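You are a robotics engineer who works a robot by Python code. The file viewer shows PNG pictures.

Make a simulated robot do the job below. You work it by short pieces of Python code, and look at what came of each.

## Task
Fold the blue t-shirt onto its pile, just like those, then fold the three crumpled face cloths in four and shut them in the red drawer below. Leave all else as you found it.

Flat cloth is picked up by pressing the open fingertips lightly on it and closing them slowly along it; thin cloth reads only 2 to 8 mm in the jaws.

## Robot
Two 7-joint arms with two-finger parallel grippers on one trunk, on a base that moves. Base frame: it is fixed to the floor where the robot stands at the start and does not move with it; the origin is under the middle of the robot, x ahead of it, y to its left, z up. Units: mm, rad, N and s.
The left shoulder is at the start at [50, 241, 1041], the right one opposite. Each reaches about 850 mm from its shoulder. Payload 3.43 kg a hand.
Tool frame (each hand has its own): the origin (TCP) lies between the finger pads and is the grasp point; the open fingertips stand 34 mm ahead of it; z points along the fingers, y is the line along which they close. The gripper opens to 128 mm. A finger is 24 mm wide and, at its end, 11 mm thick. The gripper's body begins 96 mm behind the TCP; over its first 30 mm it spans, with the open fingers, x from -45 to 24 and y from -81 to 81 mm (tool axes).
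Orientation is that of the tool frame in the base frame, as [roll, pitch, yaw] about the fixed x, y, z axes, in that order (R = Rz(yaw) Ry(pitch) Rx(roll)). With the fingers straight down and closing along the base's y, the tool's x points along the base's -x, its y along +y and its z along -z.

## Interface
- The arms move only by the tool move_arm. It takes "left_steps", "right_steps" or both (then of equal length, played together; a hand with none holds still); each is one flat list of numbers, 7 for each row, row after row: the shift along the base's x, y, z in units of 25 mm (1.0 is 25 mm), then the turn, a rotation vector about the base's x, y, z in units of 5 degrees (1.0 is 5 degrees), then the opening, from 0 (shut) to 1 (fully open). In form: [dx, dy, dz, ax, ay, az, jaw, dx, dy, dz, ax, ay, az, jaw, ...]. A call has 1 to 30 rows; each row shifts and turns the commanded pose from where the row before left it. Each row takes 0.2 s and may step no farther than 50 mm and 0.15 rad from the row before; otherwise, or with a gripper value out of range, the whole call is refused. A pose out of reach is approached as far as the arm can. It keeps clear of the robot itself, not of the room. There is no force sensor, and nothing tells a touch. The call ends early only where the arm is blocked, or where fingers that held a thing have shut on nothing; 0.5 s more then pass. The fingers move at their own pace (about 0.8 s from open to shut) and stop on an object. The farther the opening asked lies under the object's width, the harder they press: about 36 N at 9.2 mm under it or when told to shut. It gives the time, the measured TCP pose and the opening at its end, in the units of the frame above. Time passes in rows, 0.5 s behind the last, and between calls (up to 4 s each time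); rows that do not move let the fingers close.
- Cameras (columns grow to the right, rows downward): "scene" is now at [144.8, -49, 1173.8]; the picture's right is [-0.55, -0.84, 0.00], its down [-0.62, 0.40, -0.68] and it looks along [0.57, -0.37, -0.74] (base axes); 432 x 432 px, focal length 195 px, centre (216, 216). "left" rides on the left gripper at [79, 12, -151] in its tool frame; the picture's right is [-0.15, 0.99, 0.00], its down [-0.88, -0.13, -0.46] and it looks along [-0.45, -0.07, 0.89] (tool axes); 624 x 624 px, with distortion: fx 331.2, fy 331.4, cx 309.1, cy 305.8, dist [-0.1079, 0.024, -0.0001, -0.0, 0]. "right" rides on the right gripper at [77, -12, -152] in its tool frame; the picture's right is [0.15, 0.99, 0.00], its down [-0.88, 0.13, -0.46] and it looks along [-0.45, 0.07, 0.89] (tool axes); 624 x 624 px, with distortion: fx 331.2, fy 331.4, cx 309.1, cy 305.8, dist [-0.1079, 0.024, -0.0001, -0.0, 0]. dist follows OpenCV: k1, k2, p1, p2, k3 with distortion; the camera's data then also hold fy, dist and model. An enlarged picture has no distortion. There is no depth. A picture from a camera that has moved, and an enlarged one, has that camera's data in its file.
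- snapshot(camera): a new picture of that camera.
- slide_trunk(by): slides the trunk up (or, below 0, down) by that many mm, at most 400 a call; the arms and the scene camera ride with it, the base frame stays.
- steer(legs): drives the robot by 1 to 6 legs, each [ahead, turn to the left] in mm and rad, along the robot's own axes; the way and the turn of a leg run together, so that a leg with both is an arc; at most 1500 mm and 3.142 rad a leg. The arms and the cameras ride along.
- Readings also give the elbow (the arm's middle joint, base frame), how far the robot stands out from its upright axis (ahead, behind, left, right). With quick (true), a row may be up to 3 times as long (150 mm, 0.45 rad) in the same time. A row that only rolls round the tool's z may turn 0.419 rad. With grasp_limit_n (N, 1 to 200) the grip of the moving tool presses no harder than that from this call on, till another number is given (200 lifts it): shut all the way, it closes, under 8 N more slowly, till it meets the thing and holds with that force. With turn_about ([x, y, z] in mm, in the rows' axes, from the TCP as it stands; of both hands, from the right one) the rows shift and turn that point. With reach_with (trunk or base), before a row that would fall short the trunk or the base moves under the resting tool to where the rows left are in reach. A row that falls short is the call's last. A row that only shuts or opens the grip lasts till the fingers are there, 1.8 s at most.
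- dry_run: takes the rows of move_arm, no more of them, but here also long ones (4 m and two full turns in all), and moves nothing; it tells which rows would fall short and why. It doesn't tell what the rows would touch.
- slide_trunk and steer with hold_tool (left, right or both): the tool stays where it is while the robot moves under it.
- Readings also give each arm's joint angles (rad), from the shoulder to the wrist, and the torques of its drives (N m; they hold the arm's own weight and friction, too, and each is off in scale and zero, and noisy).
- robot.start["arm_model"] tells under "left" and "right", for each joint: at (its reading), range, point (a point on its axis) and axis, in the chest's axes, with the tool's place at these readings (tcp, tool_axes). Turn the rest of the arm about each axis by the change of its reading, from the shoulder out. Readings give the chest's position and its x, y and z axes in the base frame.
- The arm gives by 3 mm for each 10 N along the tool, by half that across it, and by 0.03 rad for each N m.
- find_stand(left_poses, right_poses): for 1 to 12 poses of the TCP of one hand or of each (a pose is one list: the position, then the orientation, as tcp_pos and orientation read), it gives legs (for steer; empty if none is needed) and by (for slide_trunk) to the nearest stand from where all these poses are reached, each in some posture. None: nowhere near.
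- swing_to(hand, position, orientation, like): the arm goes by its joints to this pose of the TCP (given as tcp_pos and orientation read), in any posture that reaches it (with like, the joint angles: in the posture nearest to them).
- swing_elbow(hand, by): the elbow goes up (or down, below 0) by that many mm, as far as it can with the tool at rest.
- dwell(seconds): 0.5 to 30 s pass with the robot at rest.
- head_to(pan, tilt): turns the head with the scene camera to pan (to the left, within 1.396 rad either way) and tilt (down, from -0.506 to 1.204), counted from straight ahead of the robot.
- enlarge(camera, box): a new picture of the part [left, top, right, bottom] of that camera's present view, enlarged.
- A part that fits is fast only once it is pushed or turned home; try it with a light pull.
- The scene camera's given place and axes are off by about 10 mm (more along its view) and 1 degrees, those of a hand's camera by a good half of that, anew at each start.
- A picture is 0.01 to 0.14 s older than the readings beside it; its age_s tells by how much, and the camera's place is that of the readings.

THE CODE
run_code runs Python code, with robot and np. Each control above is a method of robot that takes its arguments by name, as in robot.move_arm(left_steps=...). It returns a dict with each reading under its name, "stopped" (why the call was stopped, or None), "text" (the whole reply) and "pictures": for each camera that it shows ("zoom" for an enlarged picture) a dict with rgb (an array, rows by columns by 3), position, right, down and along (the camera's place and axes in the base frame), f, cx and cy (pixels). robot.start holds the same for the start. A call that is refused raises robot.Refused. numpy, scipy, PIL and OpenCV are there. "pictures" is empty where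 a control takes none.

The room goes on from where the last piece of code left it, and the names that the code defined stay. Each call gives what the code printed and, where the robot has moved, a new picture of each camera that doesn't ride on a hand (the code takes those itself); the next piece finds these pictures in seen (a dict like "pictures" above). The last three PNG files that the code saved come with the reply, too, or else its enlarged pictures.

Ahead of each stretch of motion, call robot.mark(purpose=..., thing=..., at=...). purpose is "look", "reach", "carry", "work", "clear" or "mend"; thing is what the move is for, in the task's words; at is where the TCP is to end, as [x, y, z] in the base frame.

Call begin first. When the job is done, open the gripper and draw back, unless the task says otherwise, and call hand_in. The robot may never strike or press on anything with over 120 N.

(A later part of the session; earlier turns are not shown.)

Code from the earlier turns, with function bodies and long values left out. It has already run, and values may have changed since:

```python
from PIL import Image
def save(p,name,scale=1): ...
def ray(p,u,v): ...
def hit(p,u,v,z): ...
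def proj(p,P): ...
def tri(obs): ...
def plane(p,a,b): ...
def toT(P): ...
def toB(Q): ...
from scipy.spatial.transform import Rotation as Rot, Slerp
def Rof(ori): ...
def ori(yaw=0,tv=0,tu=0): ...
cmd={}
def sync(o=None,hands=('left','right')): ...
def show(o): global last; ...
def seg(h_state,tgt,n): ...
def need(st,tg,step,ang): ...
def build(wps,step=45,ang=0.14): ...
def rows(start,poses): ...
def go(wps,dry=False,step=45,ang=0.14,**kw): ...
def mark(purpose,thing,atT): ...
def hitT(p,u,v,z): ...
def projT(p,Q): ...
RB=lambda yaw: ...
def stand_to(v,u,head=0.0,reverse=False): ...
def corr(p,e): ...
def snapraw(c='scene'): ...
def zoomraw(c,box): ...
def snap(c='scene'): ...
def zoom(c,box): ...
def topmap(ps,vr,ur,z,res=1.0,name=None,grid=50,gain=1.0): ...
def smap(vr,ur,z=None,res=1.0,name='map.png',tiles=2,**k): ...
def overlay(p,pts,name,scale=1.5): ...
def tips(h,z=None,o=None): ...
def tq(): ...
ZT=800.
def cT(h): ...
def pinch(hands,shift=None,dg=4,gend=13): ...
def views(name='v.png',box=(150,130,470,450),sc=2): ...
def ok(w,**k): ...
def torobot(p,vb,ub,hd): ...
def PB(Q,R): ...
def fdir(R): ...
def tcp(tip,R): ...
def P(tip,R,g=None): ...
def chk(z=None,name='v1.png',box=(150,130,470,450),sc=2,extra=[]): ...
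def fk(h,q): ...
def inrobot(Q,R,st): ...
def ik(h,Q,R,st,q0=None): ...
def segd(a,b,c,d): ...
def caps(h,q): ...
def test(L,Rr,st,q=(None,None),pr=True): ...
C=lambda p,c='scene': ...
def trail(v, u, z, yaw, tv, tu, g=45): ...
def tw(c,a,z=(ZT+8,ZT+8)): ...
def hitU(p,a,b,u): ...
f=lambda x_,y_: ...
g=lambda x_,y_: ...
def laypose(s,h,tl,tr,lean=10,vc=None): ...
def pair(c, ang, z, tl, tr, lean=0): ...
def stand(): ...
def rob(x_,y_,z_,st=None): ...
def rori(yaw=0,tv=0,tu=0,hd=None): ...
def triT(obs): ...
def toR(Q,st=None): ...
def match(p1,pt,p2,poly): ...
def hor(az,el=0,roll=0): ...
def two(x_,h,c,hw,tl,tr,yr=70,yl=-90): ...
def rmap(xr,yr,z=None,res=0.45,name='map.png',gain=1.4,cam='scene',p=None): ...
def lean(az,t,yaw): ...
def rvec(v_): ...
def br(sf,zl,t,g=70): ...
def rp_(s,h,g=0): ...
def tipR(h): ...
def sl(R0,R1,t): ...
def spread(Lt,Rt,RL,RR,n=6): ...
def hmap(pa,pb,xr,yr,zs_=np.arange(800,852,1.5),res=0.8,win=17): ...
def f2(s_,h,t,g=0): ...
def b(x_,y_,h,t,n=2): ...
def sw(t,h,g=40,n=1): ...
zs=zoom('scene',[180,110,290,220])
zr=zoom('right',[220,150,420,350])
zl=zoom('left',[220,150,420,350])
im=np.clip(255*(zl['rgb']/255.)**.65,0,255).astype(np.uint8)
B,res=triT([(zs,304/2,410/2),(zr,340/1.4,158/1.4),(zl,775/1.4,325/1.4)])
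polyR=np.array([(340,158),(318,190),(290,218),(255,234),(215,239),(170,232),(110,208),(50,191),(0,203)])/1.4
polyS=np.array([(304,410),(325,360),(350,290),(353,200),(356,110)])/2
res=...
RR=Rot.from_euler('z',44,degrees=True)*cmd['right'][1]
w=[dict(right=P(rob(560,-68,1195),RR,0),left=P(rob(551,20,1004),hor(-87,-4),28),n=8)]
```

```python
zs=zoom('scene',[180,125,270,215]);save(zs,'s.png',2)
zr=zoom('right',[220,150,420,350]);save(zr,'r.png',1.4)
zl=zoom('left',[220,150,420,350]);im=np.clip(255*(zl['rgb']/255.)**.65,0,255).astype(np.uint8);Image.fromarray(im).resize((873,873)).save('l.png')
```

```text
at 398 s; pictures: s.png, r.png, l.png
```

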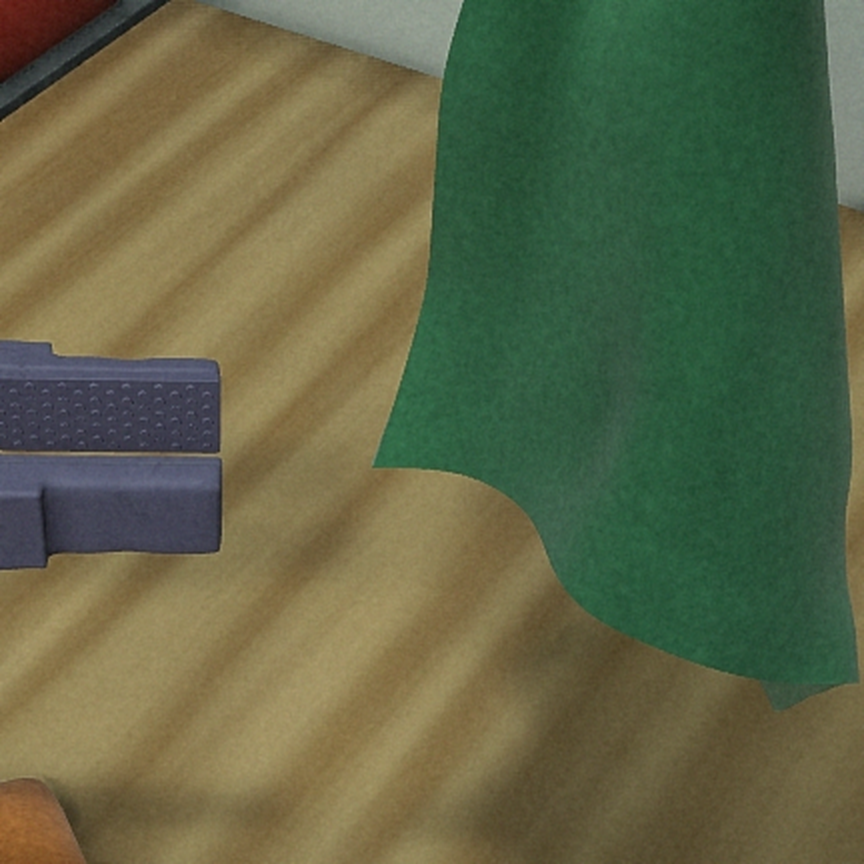

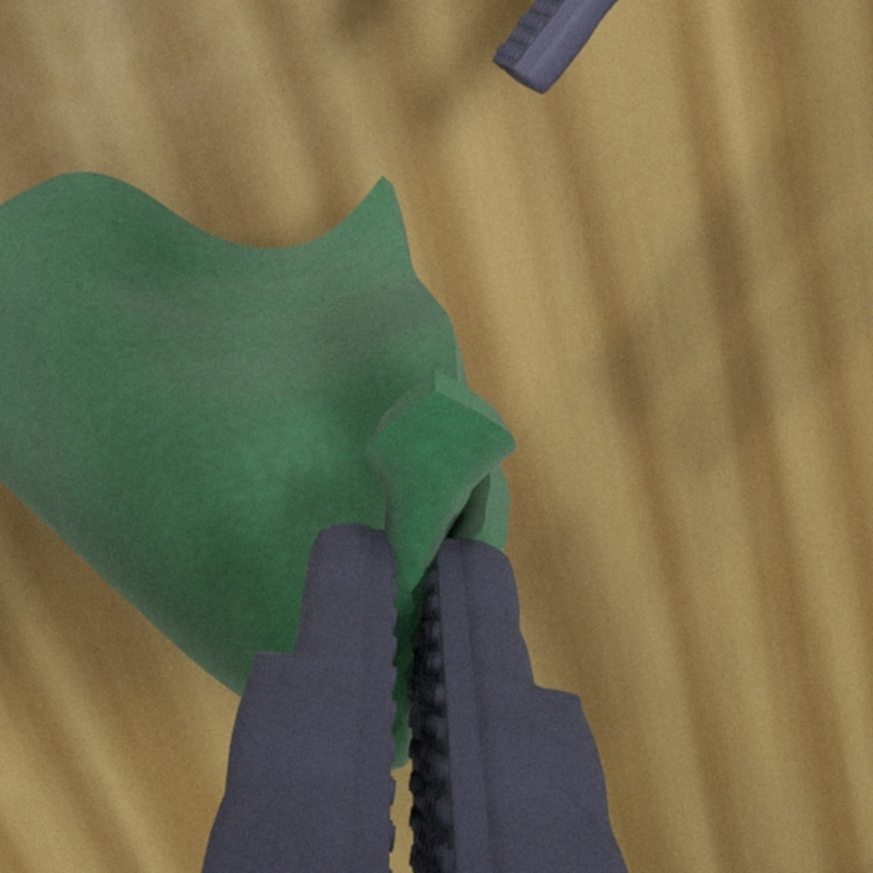

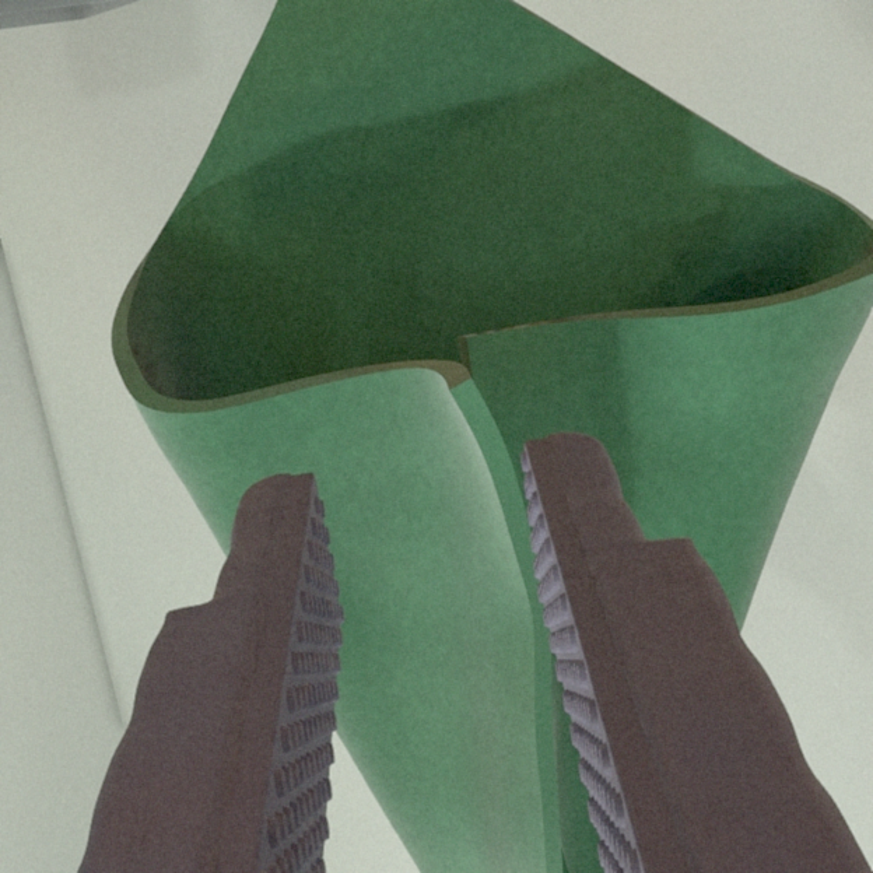

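```python
B,res=triT([(zs,373/2,466/2),(zr,384/1.4,178/1.4),(zl,462/1.4,385/1.4)]);Br=toR(B);print('B',Br,res)
G=np.array([Br[0]+0.5,Br[1]-26,Br[2]+12.5]);print(G)
mark('reach','green face cloth',rob(G[0],G[1]+34,G[2]))
o=go([dict(left=P(rob(*G),hor(-87,-4),26),n=3),dict(left=(None,None,0),n=2)])
zr=zoom('right',[220,150,420,350]);save(zr,'r.png',1.4)
zl=zoom('left',[220,150,420,350]);im=np.clip(255*(zl['rgb']/255.)**.65,0,255).astype(np.uint8);Image.fromarray(im).resize((873,873)).save('l.png')
print(np.linalg.norm(tipR('left')-tipR('right')))
```

```text
B [564.8 -15.5 991.1] [0.6, 1.6, 2.1]
[ 565.3  -41.5 1003.6]
t 400.2 stopped: None
  left T [ 796.6  342.3 1007.1] err [-0.4  1.6  1.1] gap 2.9 q [0.91, 0.46, -0.93, 1.19, 2.38, -1.0, -1.48] elb [ 358.4  501.  1026. ]
  right T [ 826.   281.3 1227.9] err [ 0.8  0.1 -0.4] gap 4.6 q [2.0, 0.24, -1.38, 0.99, -1.37, 1.82, -1.33] elb [ 754.4  -28.2 1321. ]
  base T [319.6  41.2] head 0.574 chest z 1190.9 out [620.0, 280.0, 440.0, 360.0]
193.30418758639092
at 401 s; pictures: scene, r.png, l.png
```

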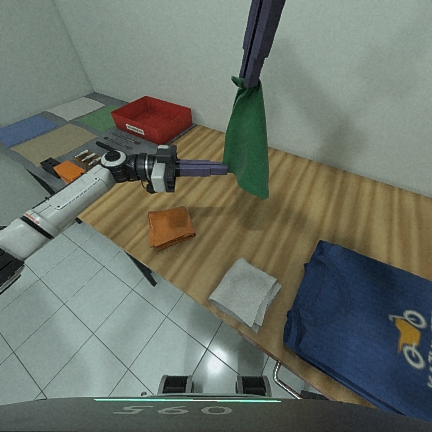

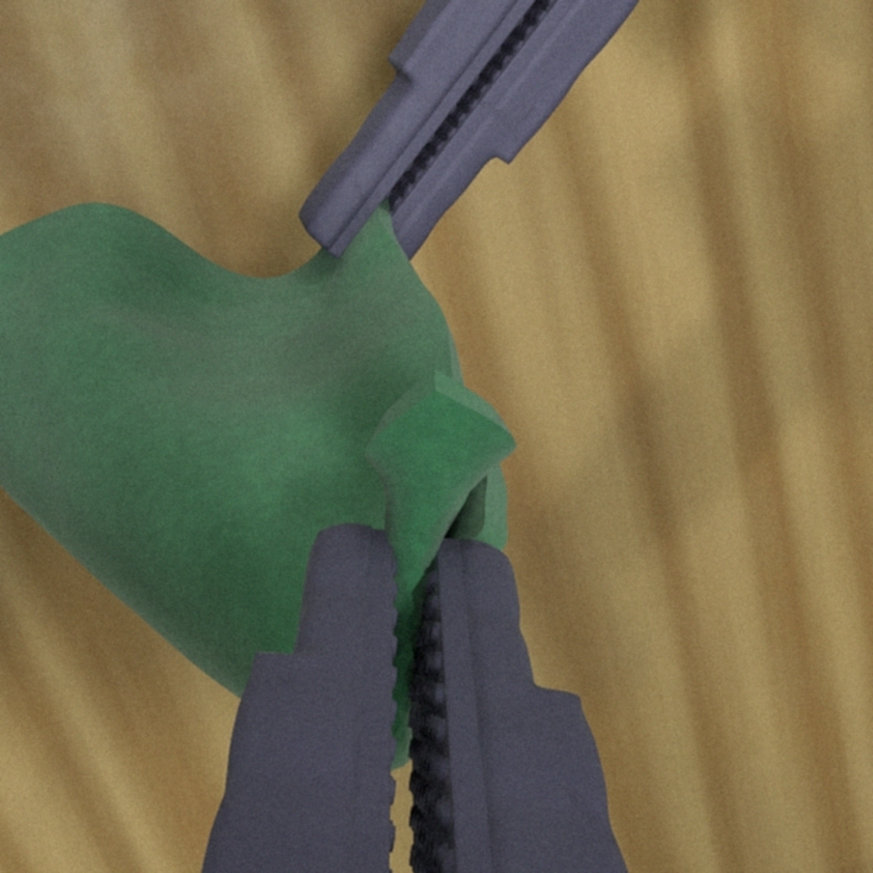

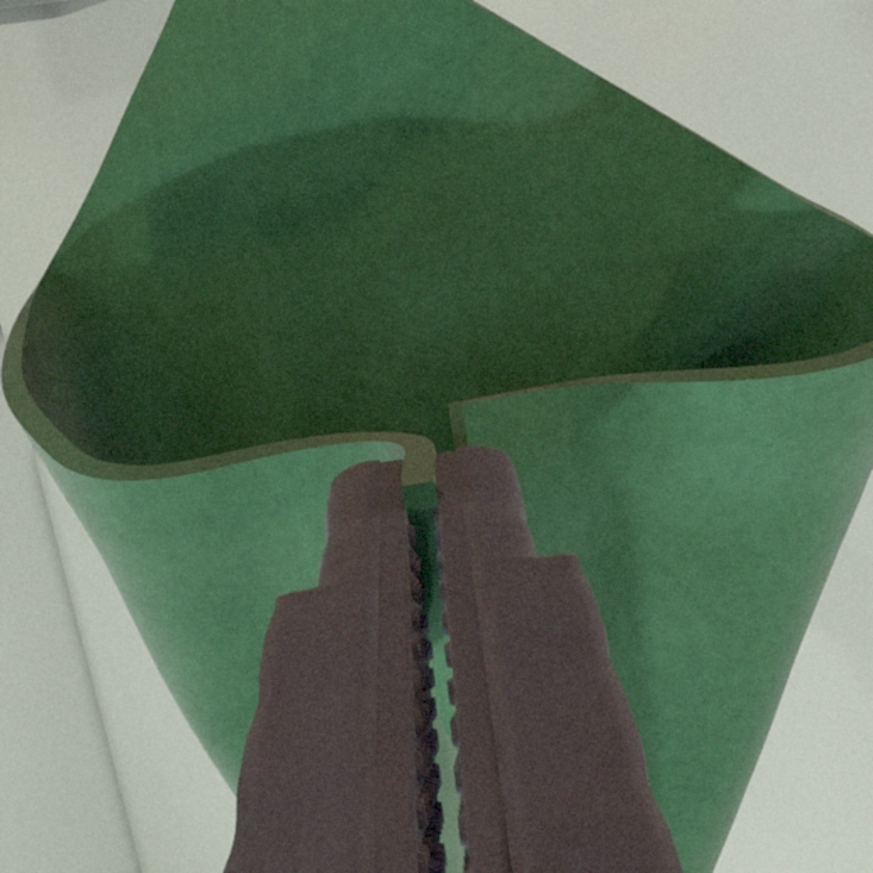

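```python
c=-112;hw=99
def spread2(Lt,Rt,RL,rfun,n=8):
    L0,R0=tipR('left'),tipR('right');m0=(L0+R0)/2;m1=(np.array(Lt)+Rt)/2;d0=L0-R0;d1=np.array(Lt,float)-Rt;w=[]
    for k in range(1,n+1):
        t=k/n;d=d0*(1-t)+d1*t;ln=np.linalg.norm(d0)*(1-t)+np.linalg.norm(d1)*t-10*np.sin(np.pi*t);d=d/np.linalg.norm(d)*ln
        m=m0*(1-t)+m1*t
        w.append(dict(left=P(rob(*(m+d/2)),sl(cmd['left'][1],RL,t),0),right=P(rob(*(m-d/2)),rfun(t),0),n=2))
    return w
rf=lambda t:lean(44*(1-t),12+8*t,304-(304-132)*t)
print((rf(0)*cmd['right'][1].inv()).magnitude())
w=spread2([445,c+hw,ZT+285],[445,c-hw,ZT+285],rori(-87,10),rf,8)
def lay(x_,h,t,c_=None): return two(x_,h,c if c_ is None else c_,hw,t,max(t,20),132,-87)
wl=[lay(440,250,10),lay(470,222,12),lay(525,185,16),lay(595,132,22),lay(662,74,28),lay(720,28,32)]
if ok(w+wl):
    mark('work','green face cloth',rob(433,c-hw,ZT+317))
    o=go(w)
```

```text
2.237994986951949e-16
34 rows every row is in reach
t 406.4 stopped: None
  left T [ 695.5  270.4 1119.4] err [0.1 1.7 0.9] gap 2.8 q [1.98, 0.19, -1.54, 1.57, 1.81, -1.64, -0.12] elb [ 446.8  456.9 1314. ]
  right T [ 798.7  100.  1116.5] err [ 0.6  0.7 -0.4] gap 4.3 q [2.06, 0.93, -1.61, 2.09, -1.46, 1.6, 2.0] elb [ 771.2 -235.  1284. ]
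  base T [319.6  41.2] head 0.574 chest z 1190.4 out [490.0, 280.0, 330.0, 540.0]
at 406 s; pictures: scene
```

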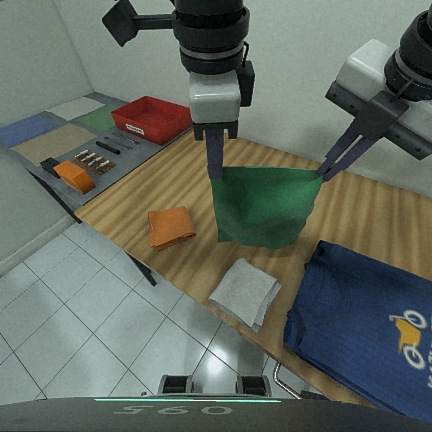

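```python
zs=zoom('scene',[180,130,360,310]);save(zs,'s.png',2)
l=snap('left');r=snap('right');save(l,'l.png');save(r,'r.png')
```

```text
at 407 s; pictures: s.png, l.png, r.png
```

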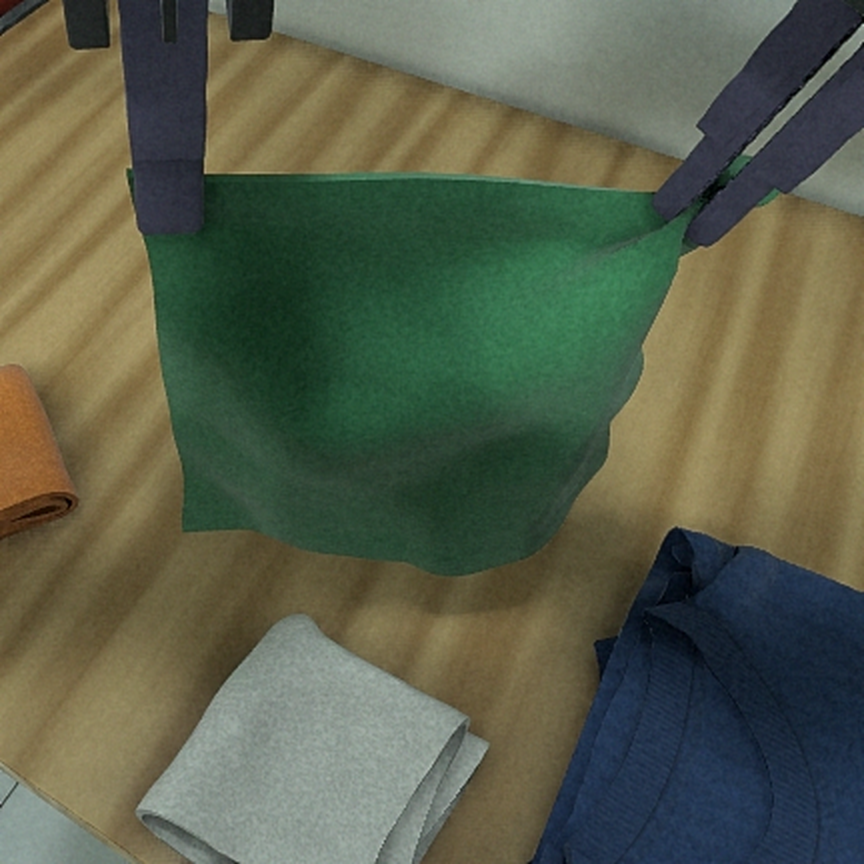

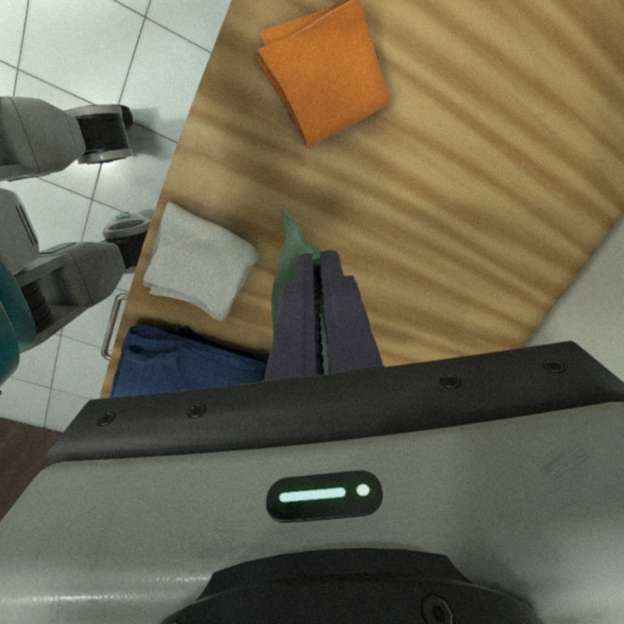

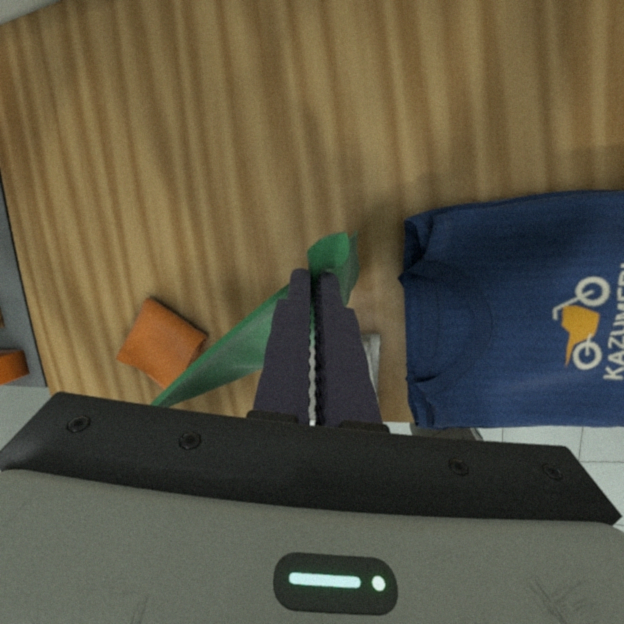

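```python
wl=[lay(448,250,10,-122),lay(482,218,13,-120),lay(540,180,18,-116),lay(608,128,23,-111),lay(672,72,28,-106),lay(726,28,32,-101)]
if ok(wl,step=32):
    mark('work','green face cloth',rob(708,-200,ZT+57))
    o=go(wl,step=32)
    m,p=rmap((400,790),(-290,110),name='map.png',gain=1.7)
    views('v.png',(60,60,560,460),1.2)
```

```text
16 rows every row is in reach
t 412.0 stopped: None
  left T [915.4 425.4 857.8] err [0.2 1.5 1. ] gap 2.8 q [1.4, -0.18, -1.84, 0.49, 1.27, -0.91, -0.64] elb [ 520.3  369.1 1134. ]
  right T [1023.   258.2  856.7] err [ 0.3  0.5 -0.1] gap 4.3 q [1.45, 0.41, -1.82, 1.02, -1.94, 0.84, 1.68] elb [ 792.9  -65.9 1150. ]
  base T [319.6  41.2] head 0.574 chest z 1190.8 out [740.0, 280.0, 300.0, 420.0]
at 412 s; pictures: scene, map.png, v.png
```

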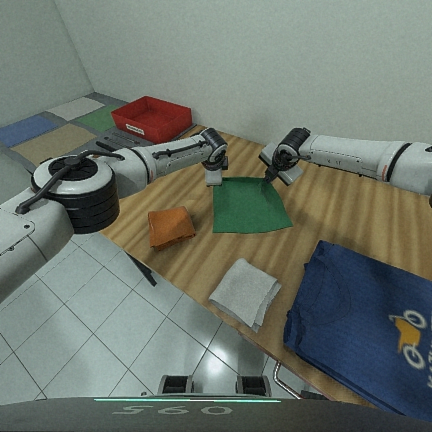

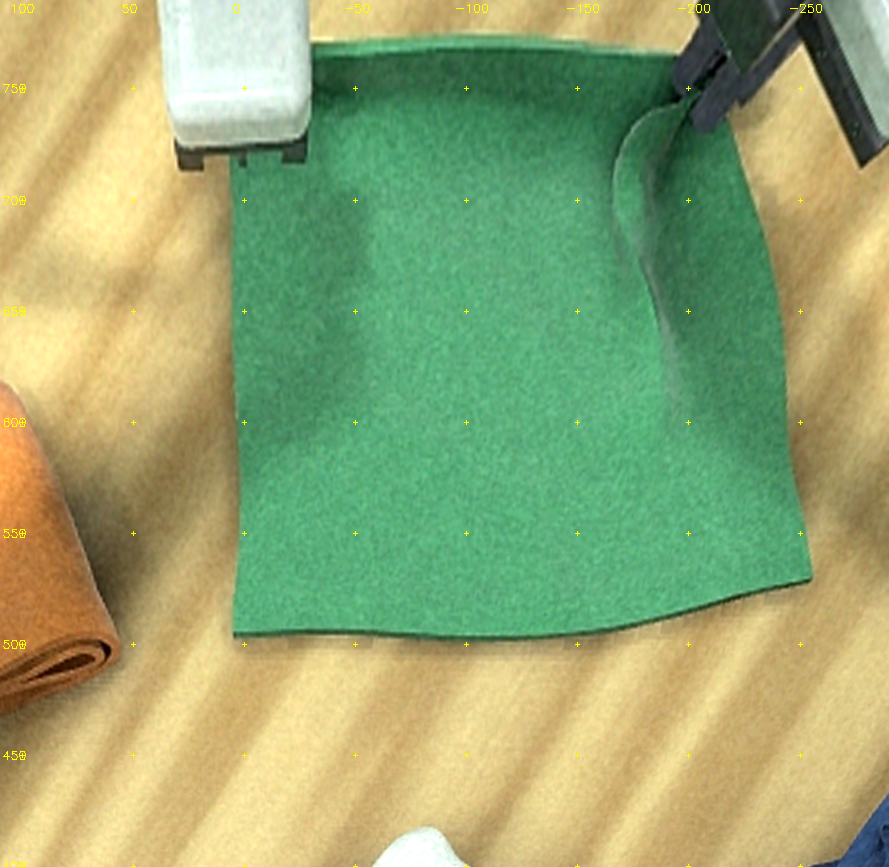

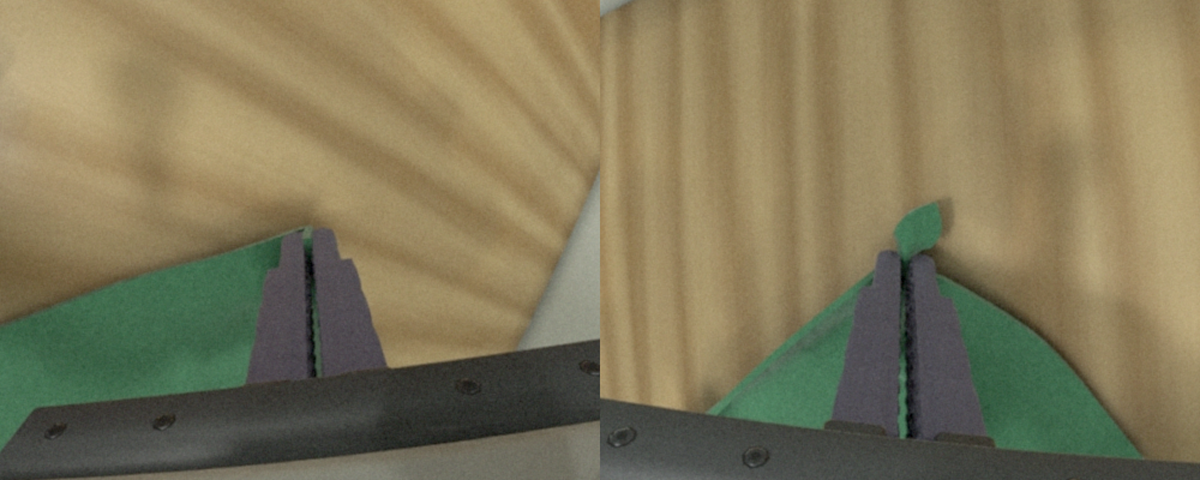

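```python
def f1(xl,xr,hl,hr,yl,yr,t,yawr): return dict(left=P(rob(xl,yl,ZT+hl),rori(-87,t),0),right=P(rob(xr,yr,ZT+hr),rori(yawr,t),0))
w=[f1(700,704,60,60,-3,-203,33,126),f1(655,666,84,82,-4,-206,36,116),f1(605,624,88,84,-5,-209,38,106),f1(556,582,64,64,-6,-211,40,100),f1(524,554,34,42,-7,-213,42,98),f1(514,546,18,32,-7,-213,42,98)]
if ok(w,step=30):
    mark('work','green face cloth',rob(523,-213,ZT+57))
    o=go(w,step=30)
    m,p=rmap((430,730),(-300,60),name='map.png',gain=1.7)
    views('v.png',(60,60,560,460),1.2)
```

```text
11 rows every row is in reach
t 414.8 stopped: None
  left T [737.4 301.2 845.6] err [ 1.4 -0.9  2.3] gap 2.8 q [1.53, 0.1, -2.1, 1.79, 0.64, -1.3, 0.52] elb [ 483.1  451.1 1170. ]
  right T [871.6 149.4 858.3] err [-3.1  3.   1. ] gap 4.3 q [1.22, 0.91, -1.7, 2.04, -2.71, 1.12, 2.89] elb [ 781.1 -225.2 1117. ]
  base T [319.6  41.2] head 0.574 chest z 1191.3 out [560.0, 280.0, 320.0, 540.0]
at 415 s; pictures: scene, map.png, v.png
```

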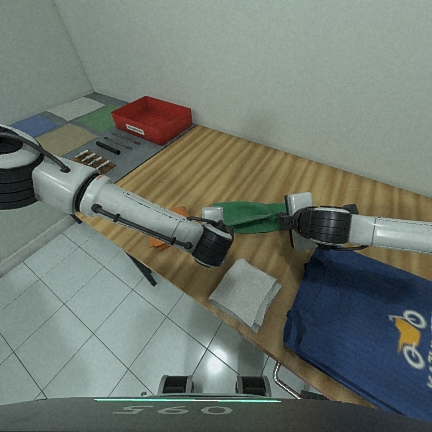

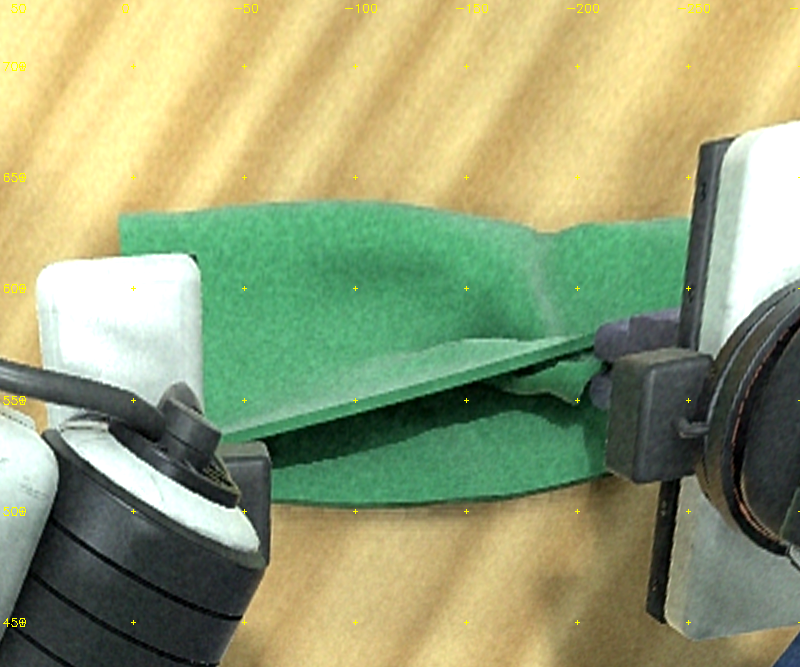

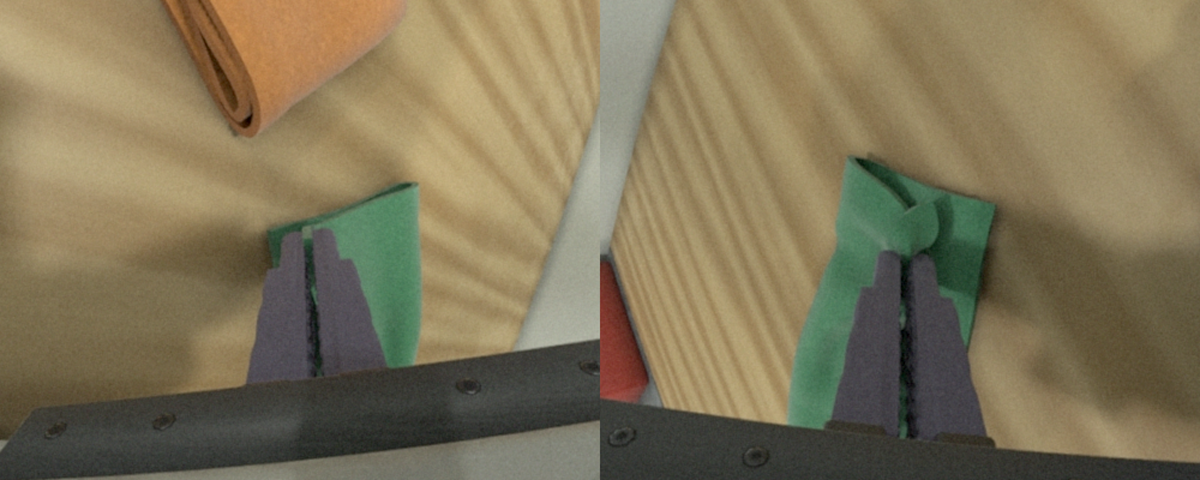

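```python
RL,RR=rori(-87,42),rori(98,42)
w=[dict(right=P(rob(546,-208,ZT+36),RR,30),n=2),dict(right=P(rob(548,-222,ZT+44),RR,44),n=2),
   dict(left=P(rob(514,-7,ZT+23),RL,22),right=P(rob(548,-250,ZT+66),rori(104,38),44),n=2),
   dict(left=P(rob(500,2,ZT+44),RL,26),right=P(rob(548,-250,ZT+100),rori(120,28),44),n=2),
   dict(left=P(rob(490,80,ZT+120),rori(-75,30,-10),40),right=P(rob(560,-200,ZT+130),rori(150,14),40))]
if ok(w):
    mark('clear','green face cloth',rob(552,-200,ZT+163))
    o=go(w)
    m,p=rmap((430,730),(-300,60),name='map.png',gain=1.7)
    l=snap('left');r=snap('right');save(l,'l.png');save(r,'r.png')
```

```text
14 rows every row is in reach
t 418.0 stopped: None
  left T [670.  371.4 949.6] err [-0.4  1.4  0.6] gap 39.8 q [1.76, 0.64, -1.92, 2.14, 1.0, -1.11, 0.37] elb [ 353.8  553.6 1233. ]
  right T [891.7 173.2 962.5] err [ 0.2  0.4 -0.5] gap 40.3 q [1.59, 0.7, -1.6, 1.63, -1.75, 1.42, 1.46] elb [ 803.4 -154.2 1196. ]
  base T [319.6  41.2] head 0.574 chest z 1191.6 out [600.0, 280.0, 480.0, 490.0]
at 418 s; pictures: scene, map.png, l.png, r.png
```

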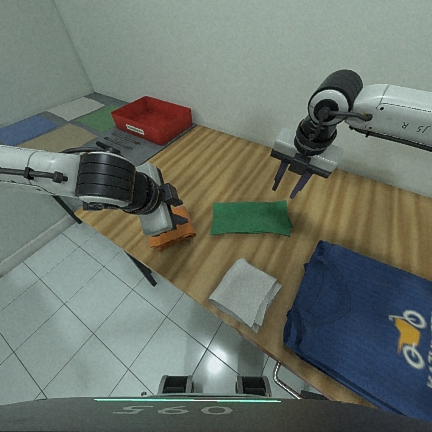

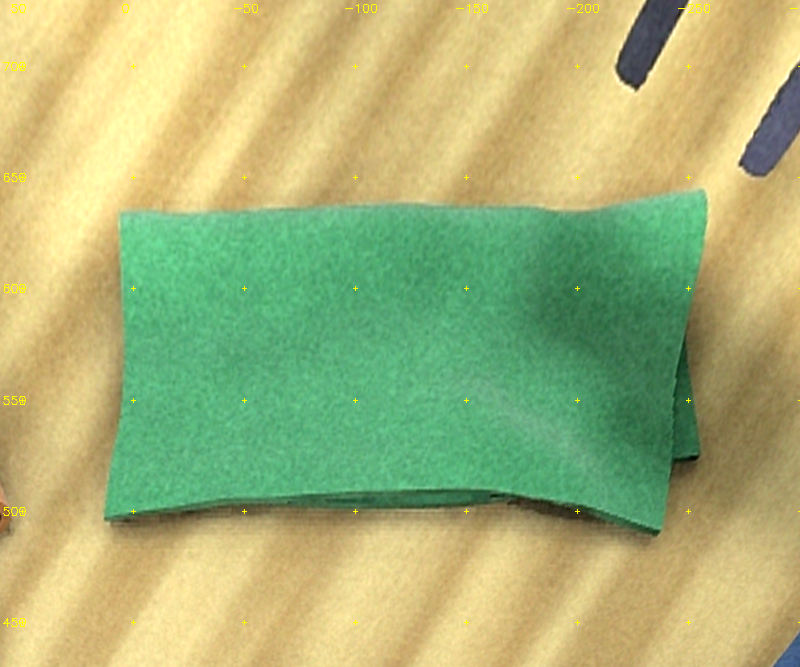

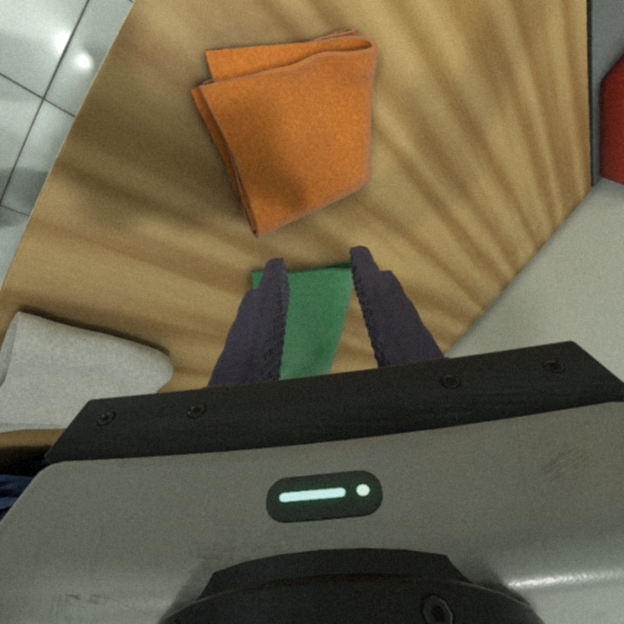

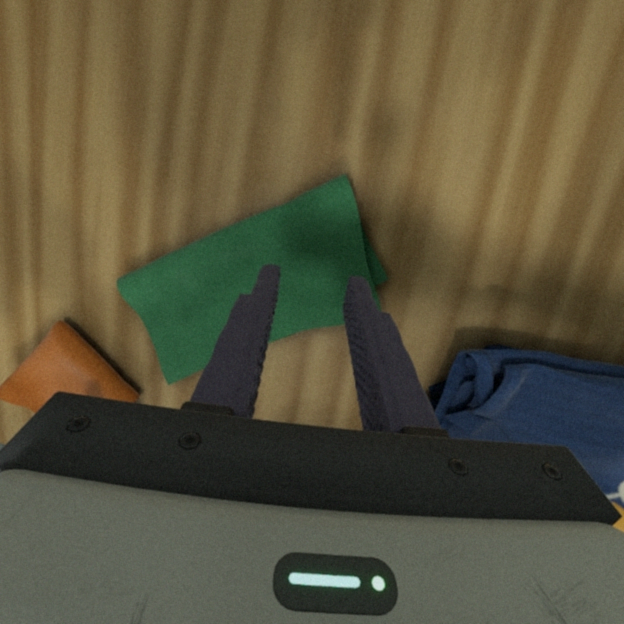

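```python
a=np.radians(88);cd=np.array([np.cos(a),np.sin(a),0]);R=rori(178,0)
E=np.array([569,-247,0.]);C0=E+cd*34+[0,0,ZT+4.3]
def f2(s_,h,t,g=0,n=2): return dict(right=P(rob(*(E+cd*s_+[-0.012*s_,0,ZT+h])),lean(-68,t,178),g),n=n)
w=[dict(right=P(rob(*(C0+[0,0,26])),R,43),left=P(rob(470,250,ZT+170),rori(-30,12),44),n=2),dict(right=P(rob(*C0),R,43),n=3)]
wf=[f2(66,42,4),f2(102,72,10),f2(146,68,18),f2(180,45,26),f2(194,27,30)]
if ok(w+wf):
    mark('reach','green face cloth',rob(*(C0+[0,0,34])))
    o=go(w)
    o=pinch(['right'],shift={'right':rvec(cd*18)})
    zl=zoom('scene',[230,170,310,250]);save(zl,'s.png',2)
    zr=zoom('right',[170,130,470,430]);save(zr,'r.png',1.4)
```

```text
20 rows every row is in reach
t 421.1 stopped: None
  left T [ 571.5  504.7 1003.5] err [-1.1  2.2  0.2] gap 43.8 q [1.92, 0.98, -1.86, 1.98, 1.58, -1.38, 0.47] elb [ 245.6  575.9 1250. ]
  right T [914.5 172.5 841.3] err [0.4 0.6 3. ] gap 43.3 q [1.4, 0.51, -1.65, 1.15, -1.65, 1.36, 0.69] elb [ 797.7  -96.6 1141. ]
  base T [319.6  41.2] head 0.574 chest z 1190.5 out [670.0, 280.0, 560.0, 440.0]
t 423.7 stopped: None
  left T [ 572.   505.  1003.9] err [-0.7  2.5  0.6] gap 43.8 q [1.92, 0.98, -1.85, 1.98, 1.58, -1.38, 0.47] elb [ 245.6  575.9 1250. ]
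  right T [907.3 185.2 841.2] err [ 1.7 -0.9  2.9] gap 8.4 q [1.4, 0.48, -1.65, 1.14, -1.66, 1.36, 0.72] elb [ 796.   -85.3 1140. ]
  base T [319.6  41.2] head 0.574 chest z 1190.5 out [670.0, 280.0, 560.0, 430.0]
at 424 s; pictures: scene, s.png, r.png
```

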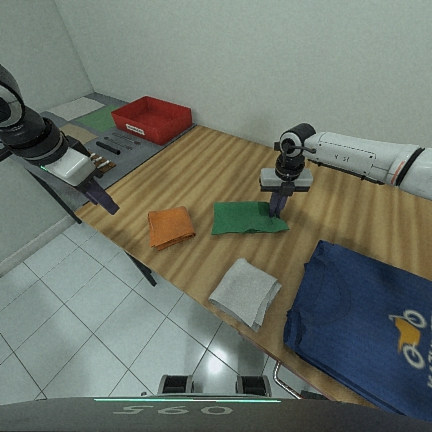

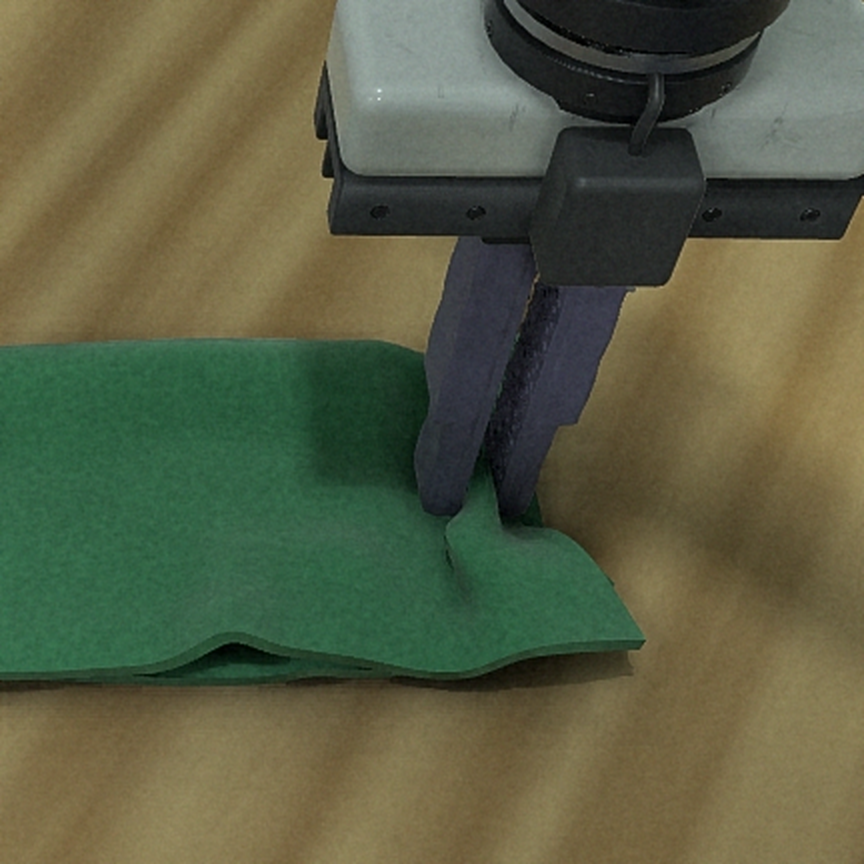

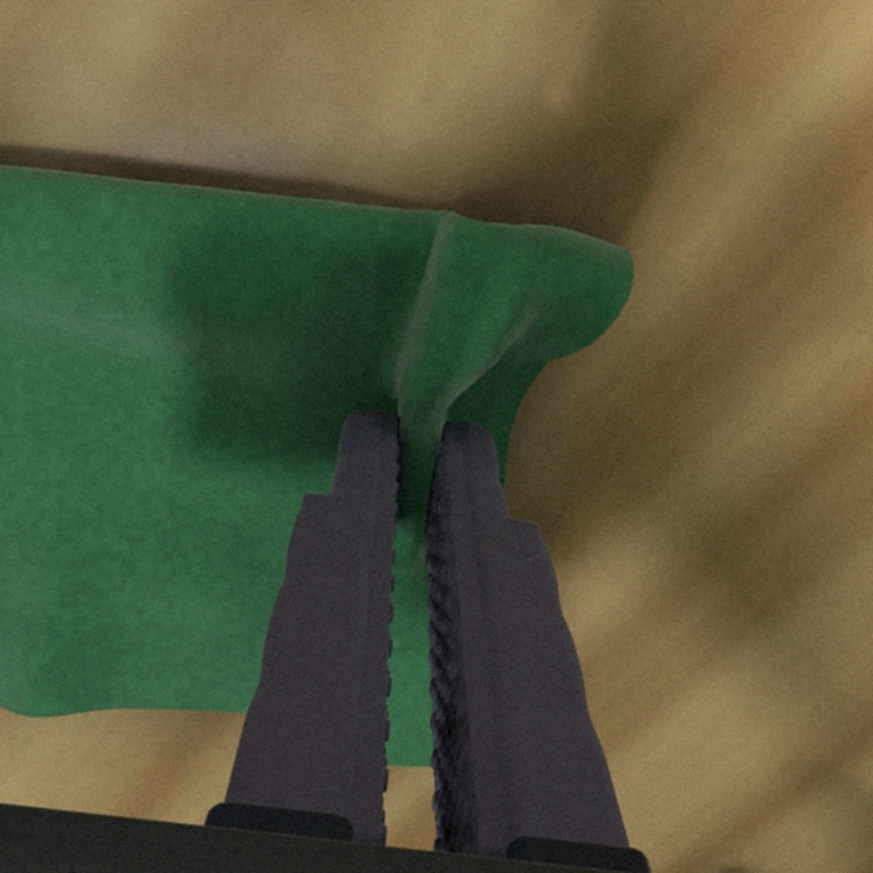

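```python
mark('work','green face cloth',rob(*(E+cd*208+[0,0,ZT+56])))
o=go(wf)
m,p=rmap((450,700),(-200,70),name='map.png',gain=1.7)
zr=zoom('right',[130,100,500,470]);save(zr,'r.png',1.4)
l=snap('left');save(l,'l.png')
```

```text
t 426.2 stopped: None
  left T [ 572.2  505.3 1003.7] err [-0.4  2.8  0.4] gap 43.8 q [1.92, 0.98, -1.85, 1.98, 1.58, -1.38, 0.47] elb [ 245.6  575.9 1250. ]
  right T [817.2 317.7 855.8] err [ 1.   0.  -0.6] gap 7.9 q [1.43, -0.22, -1.87, 0.75, -1.9, 1.6, 1.07] elb [ 694.3   98.3 1142. ]
  base T [319.6  41.2] head 0.574 chest z 1190.5 out [630.0, 280.0, 560.0, 300.0]
at 426 s; pictures: scene, map.png, r.png, l.png
```

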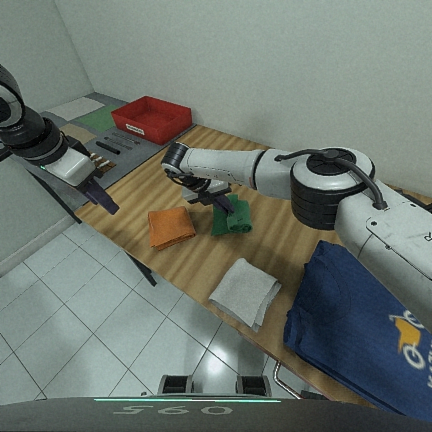

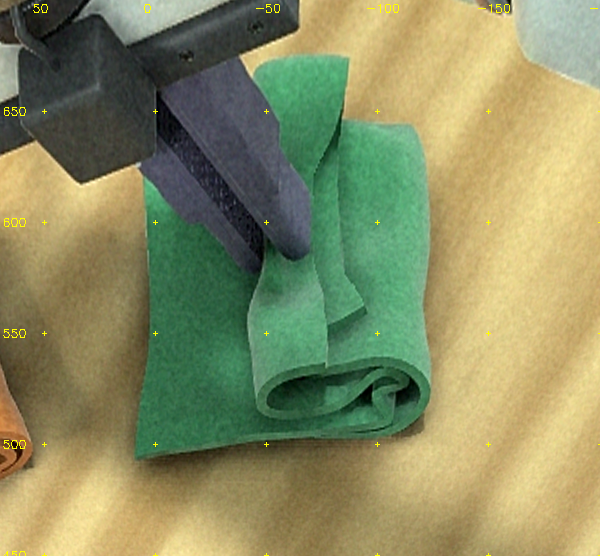

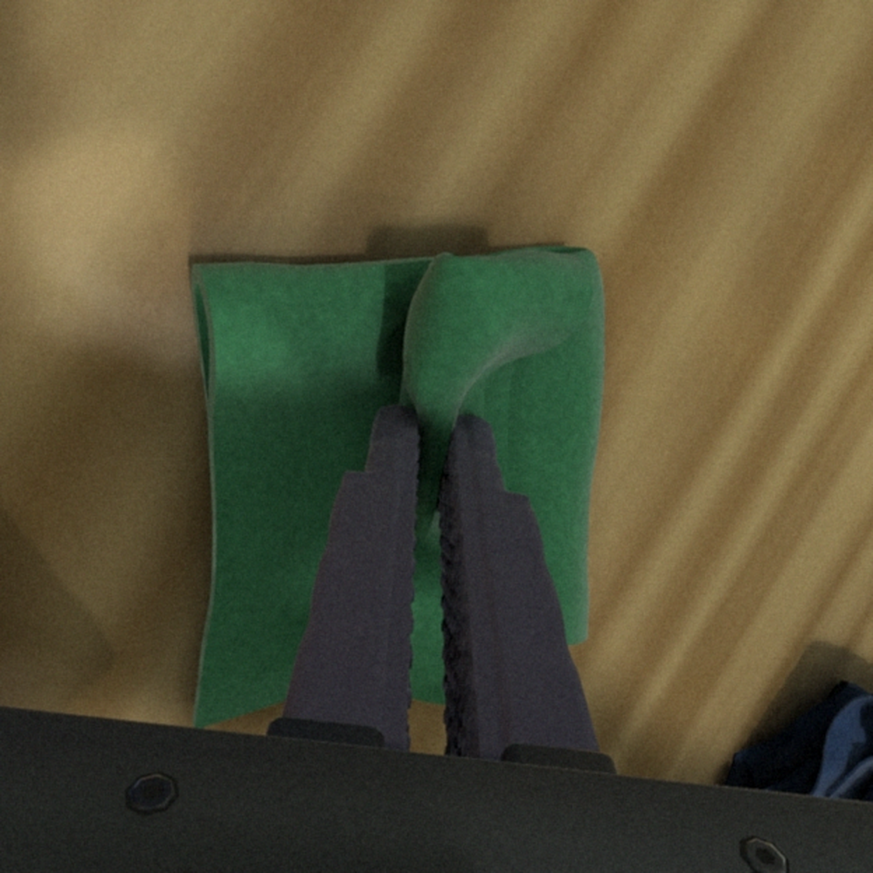

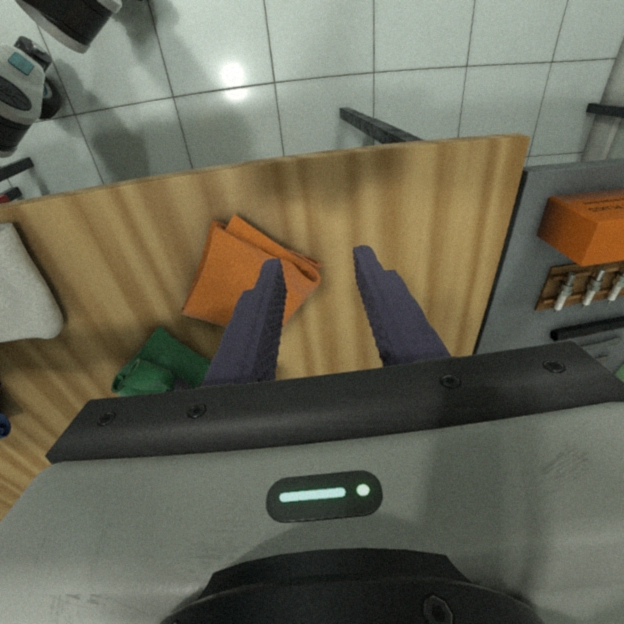

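```python
w=[f2(196,32,30,22),f2(200,40,28,46),f2(215,62,22,50),f2(200,92,10,50)]
if ok(w):
    mark('clear','green face cloth',rob(*(E+cd*205+[0,0,ZT+125])))
    o=go(w)
    m,p=rmap((450,700),(-200,70),name='map.png',gain=1.7)
    zr=zoom('right',[170,100,470,400]);save(zr,'r.png',1.4)
    zl=zoom('left',[90,300,220,430]);save(zl,'l.png',1.4)
```

```text
8 rows every row is in reach
t 428.4 stopped: None
  left T [ 572.7  504.8 1003.4] err [0.1 2.3 0.1] gap 43.8 q [1.92, 0.98, -1.86, 1.98, 1.58, -1.39, 0.47] elb [ 247.9  575.8 1251. ]
  right T [822.5 316.9 924.8] err [ 0.5  0.5 -0.7] gap 50.4 q [1.54, 0.03, -1.64, 0.96, -1.7, 1.59, 0.97] elb [ 747.6   44.2 1180. ]
  base T [319.6  41.2] head 0.574 chest z 1190.5 out [660.0, 280.0, 550.0, 300.0]
at 428 s; pictures: scene, map.png, r.png, l.png
```

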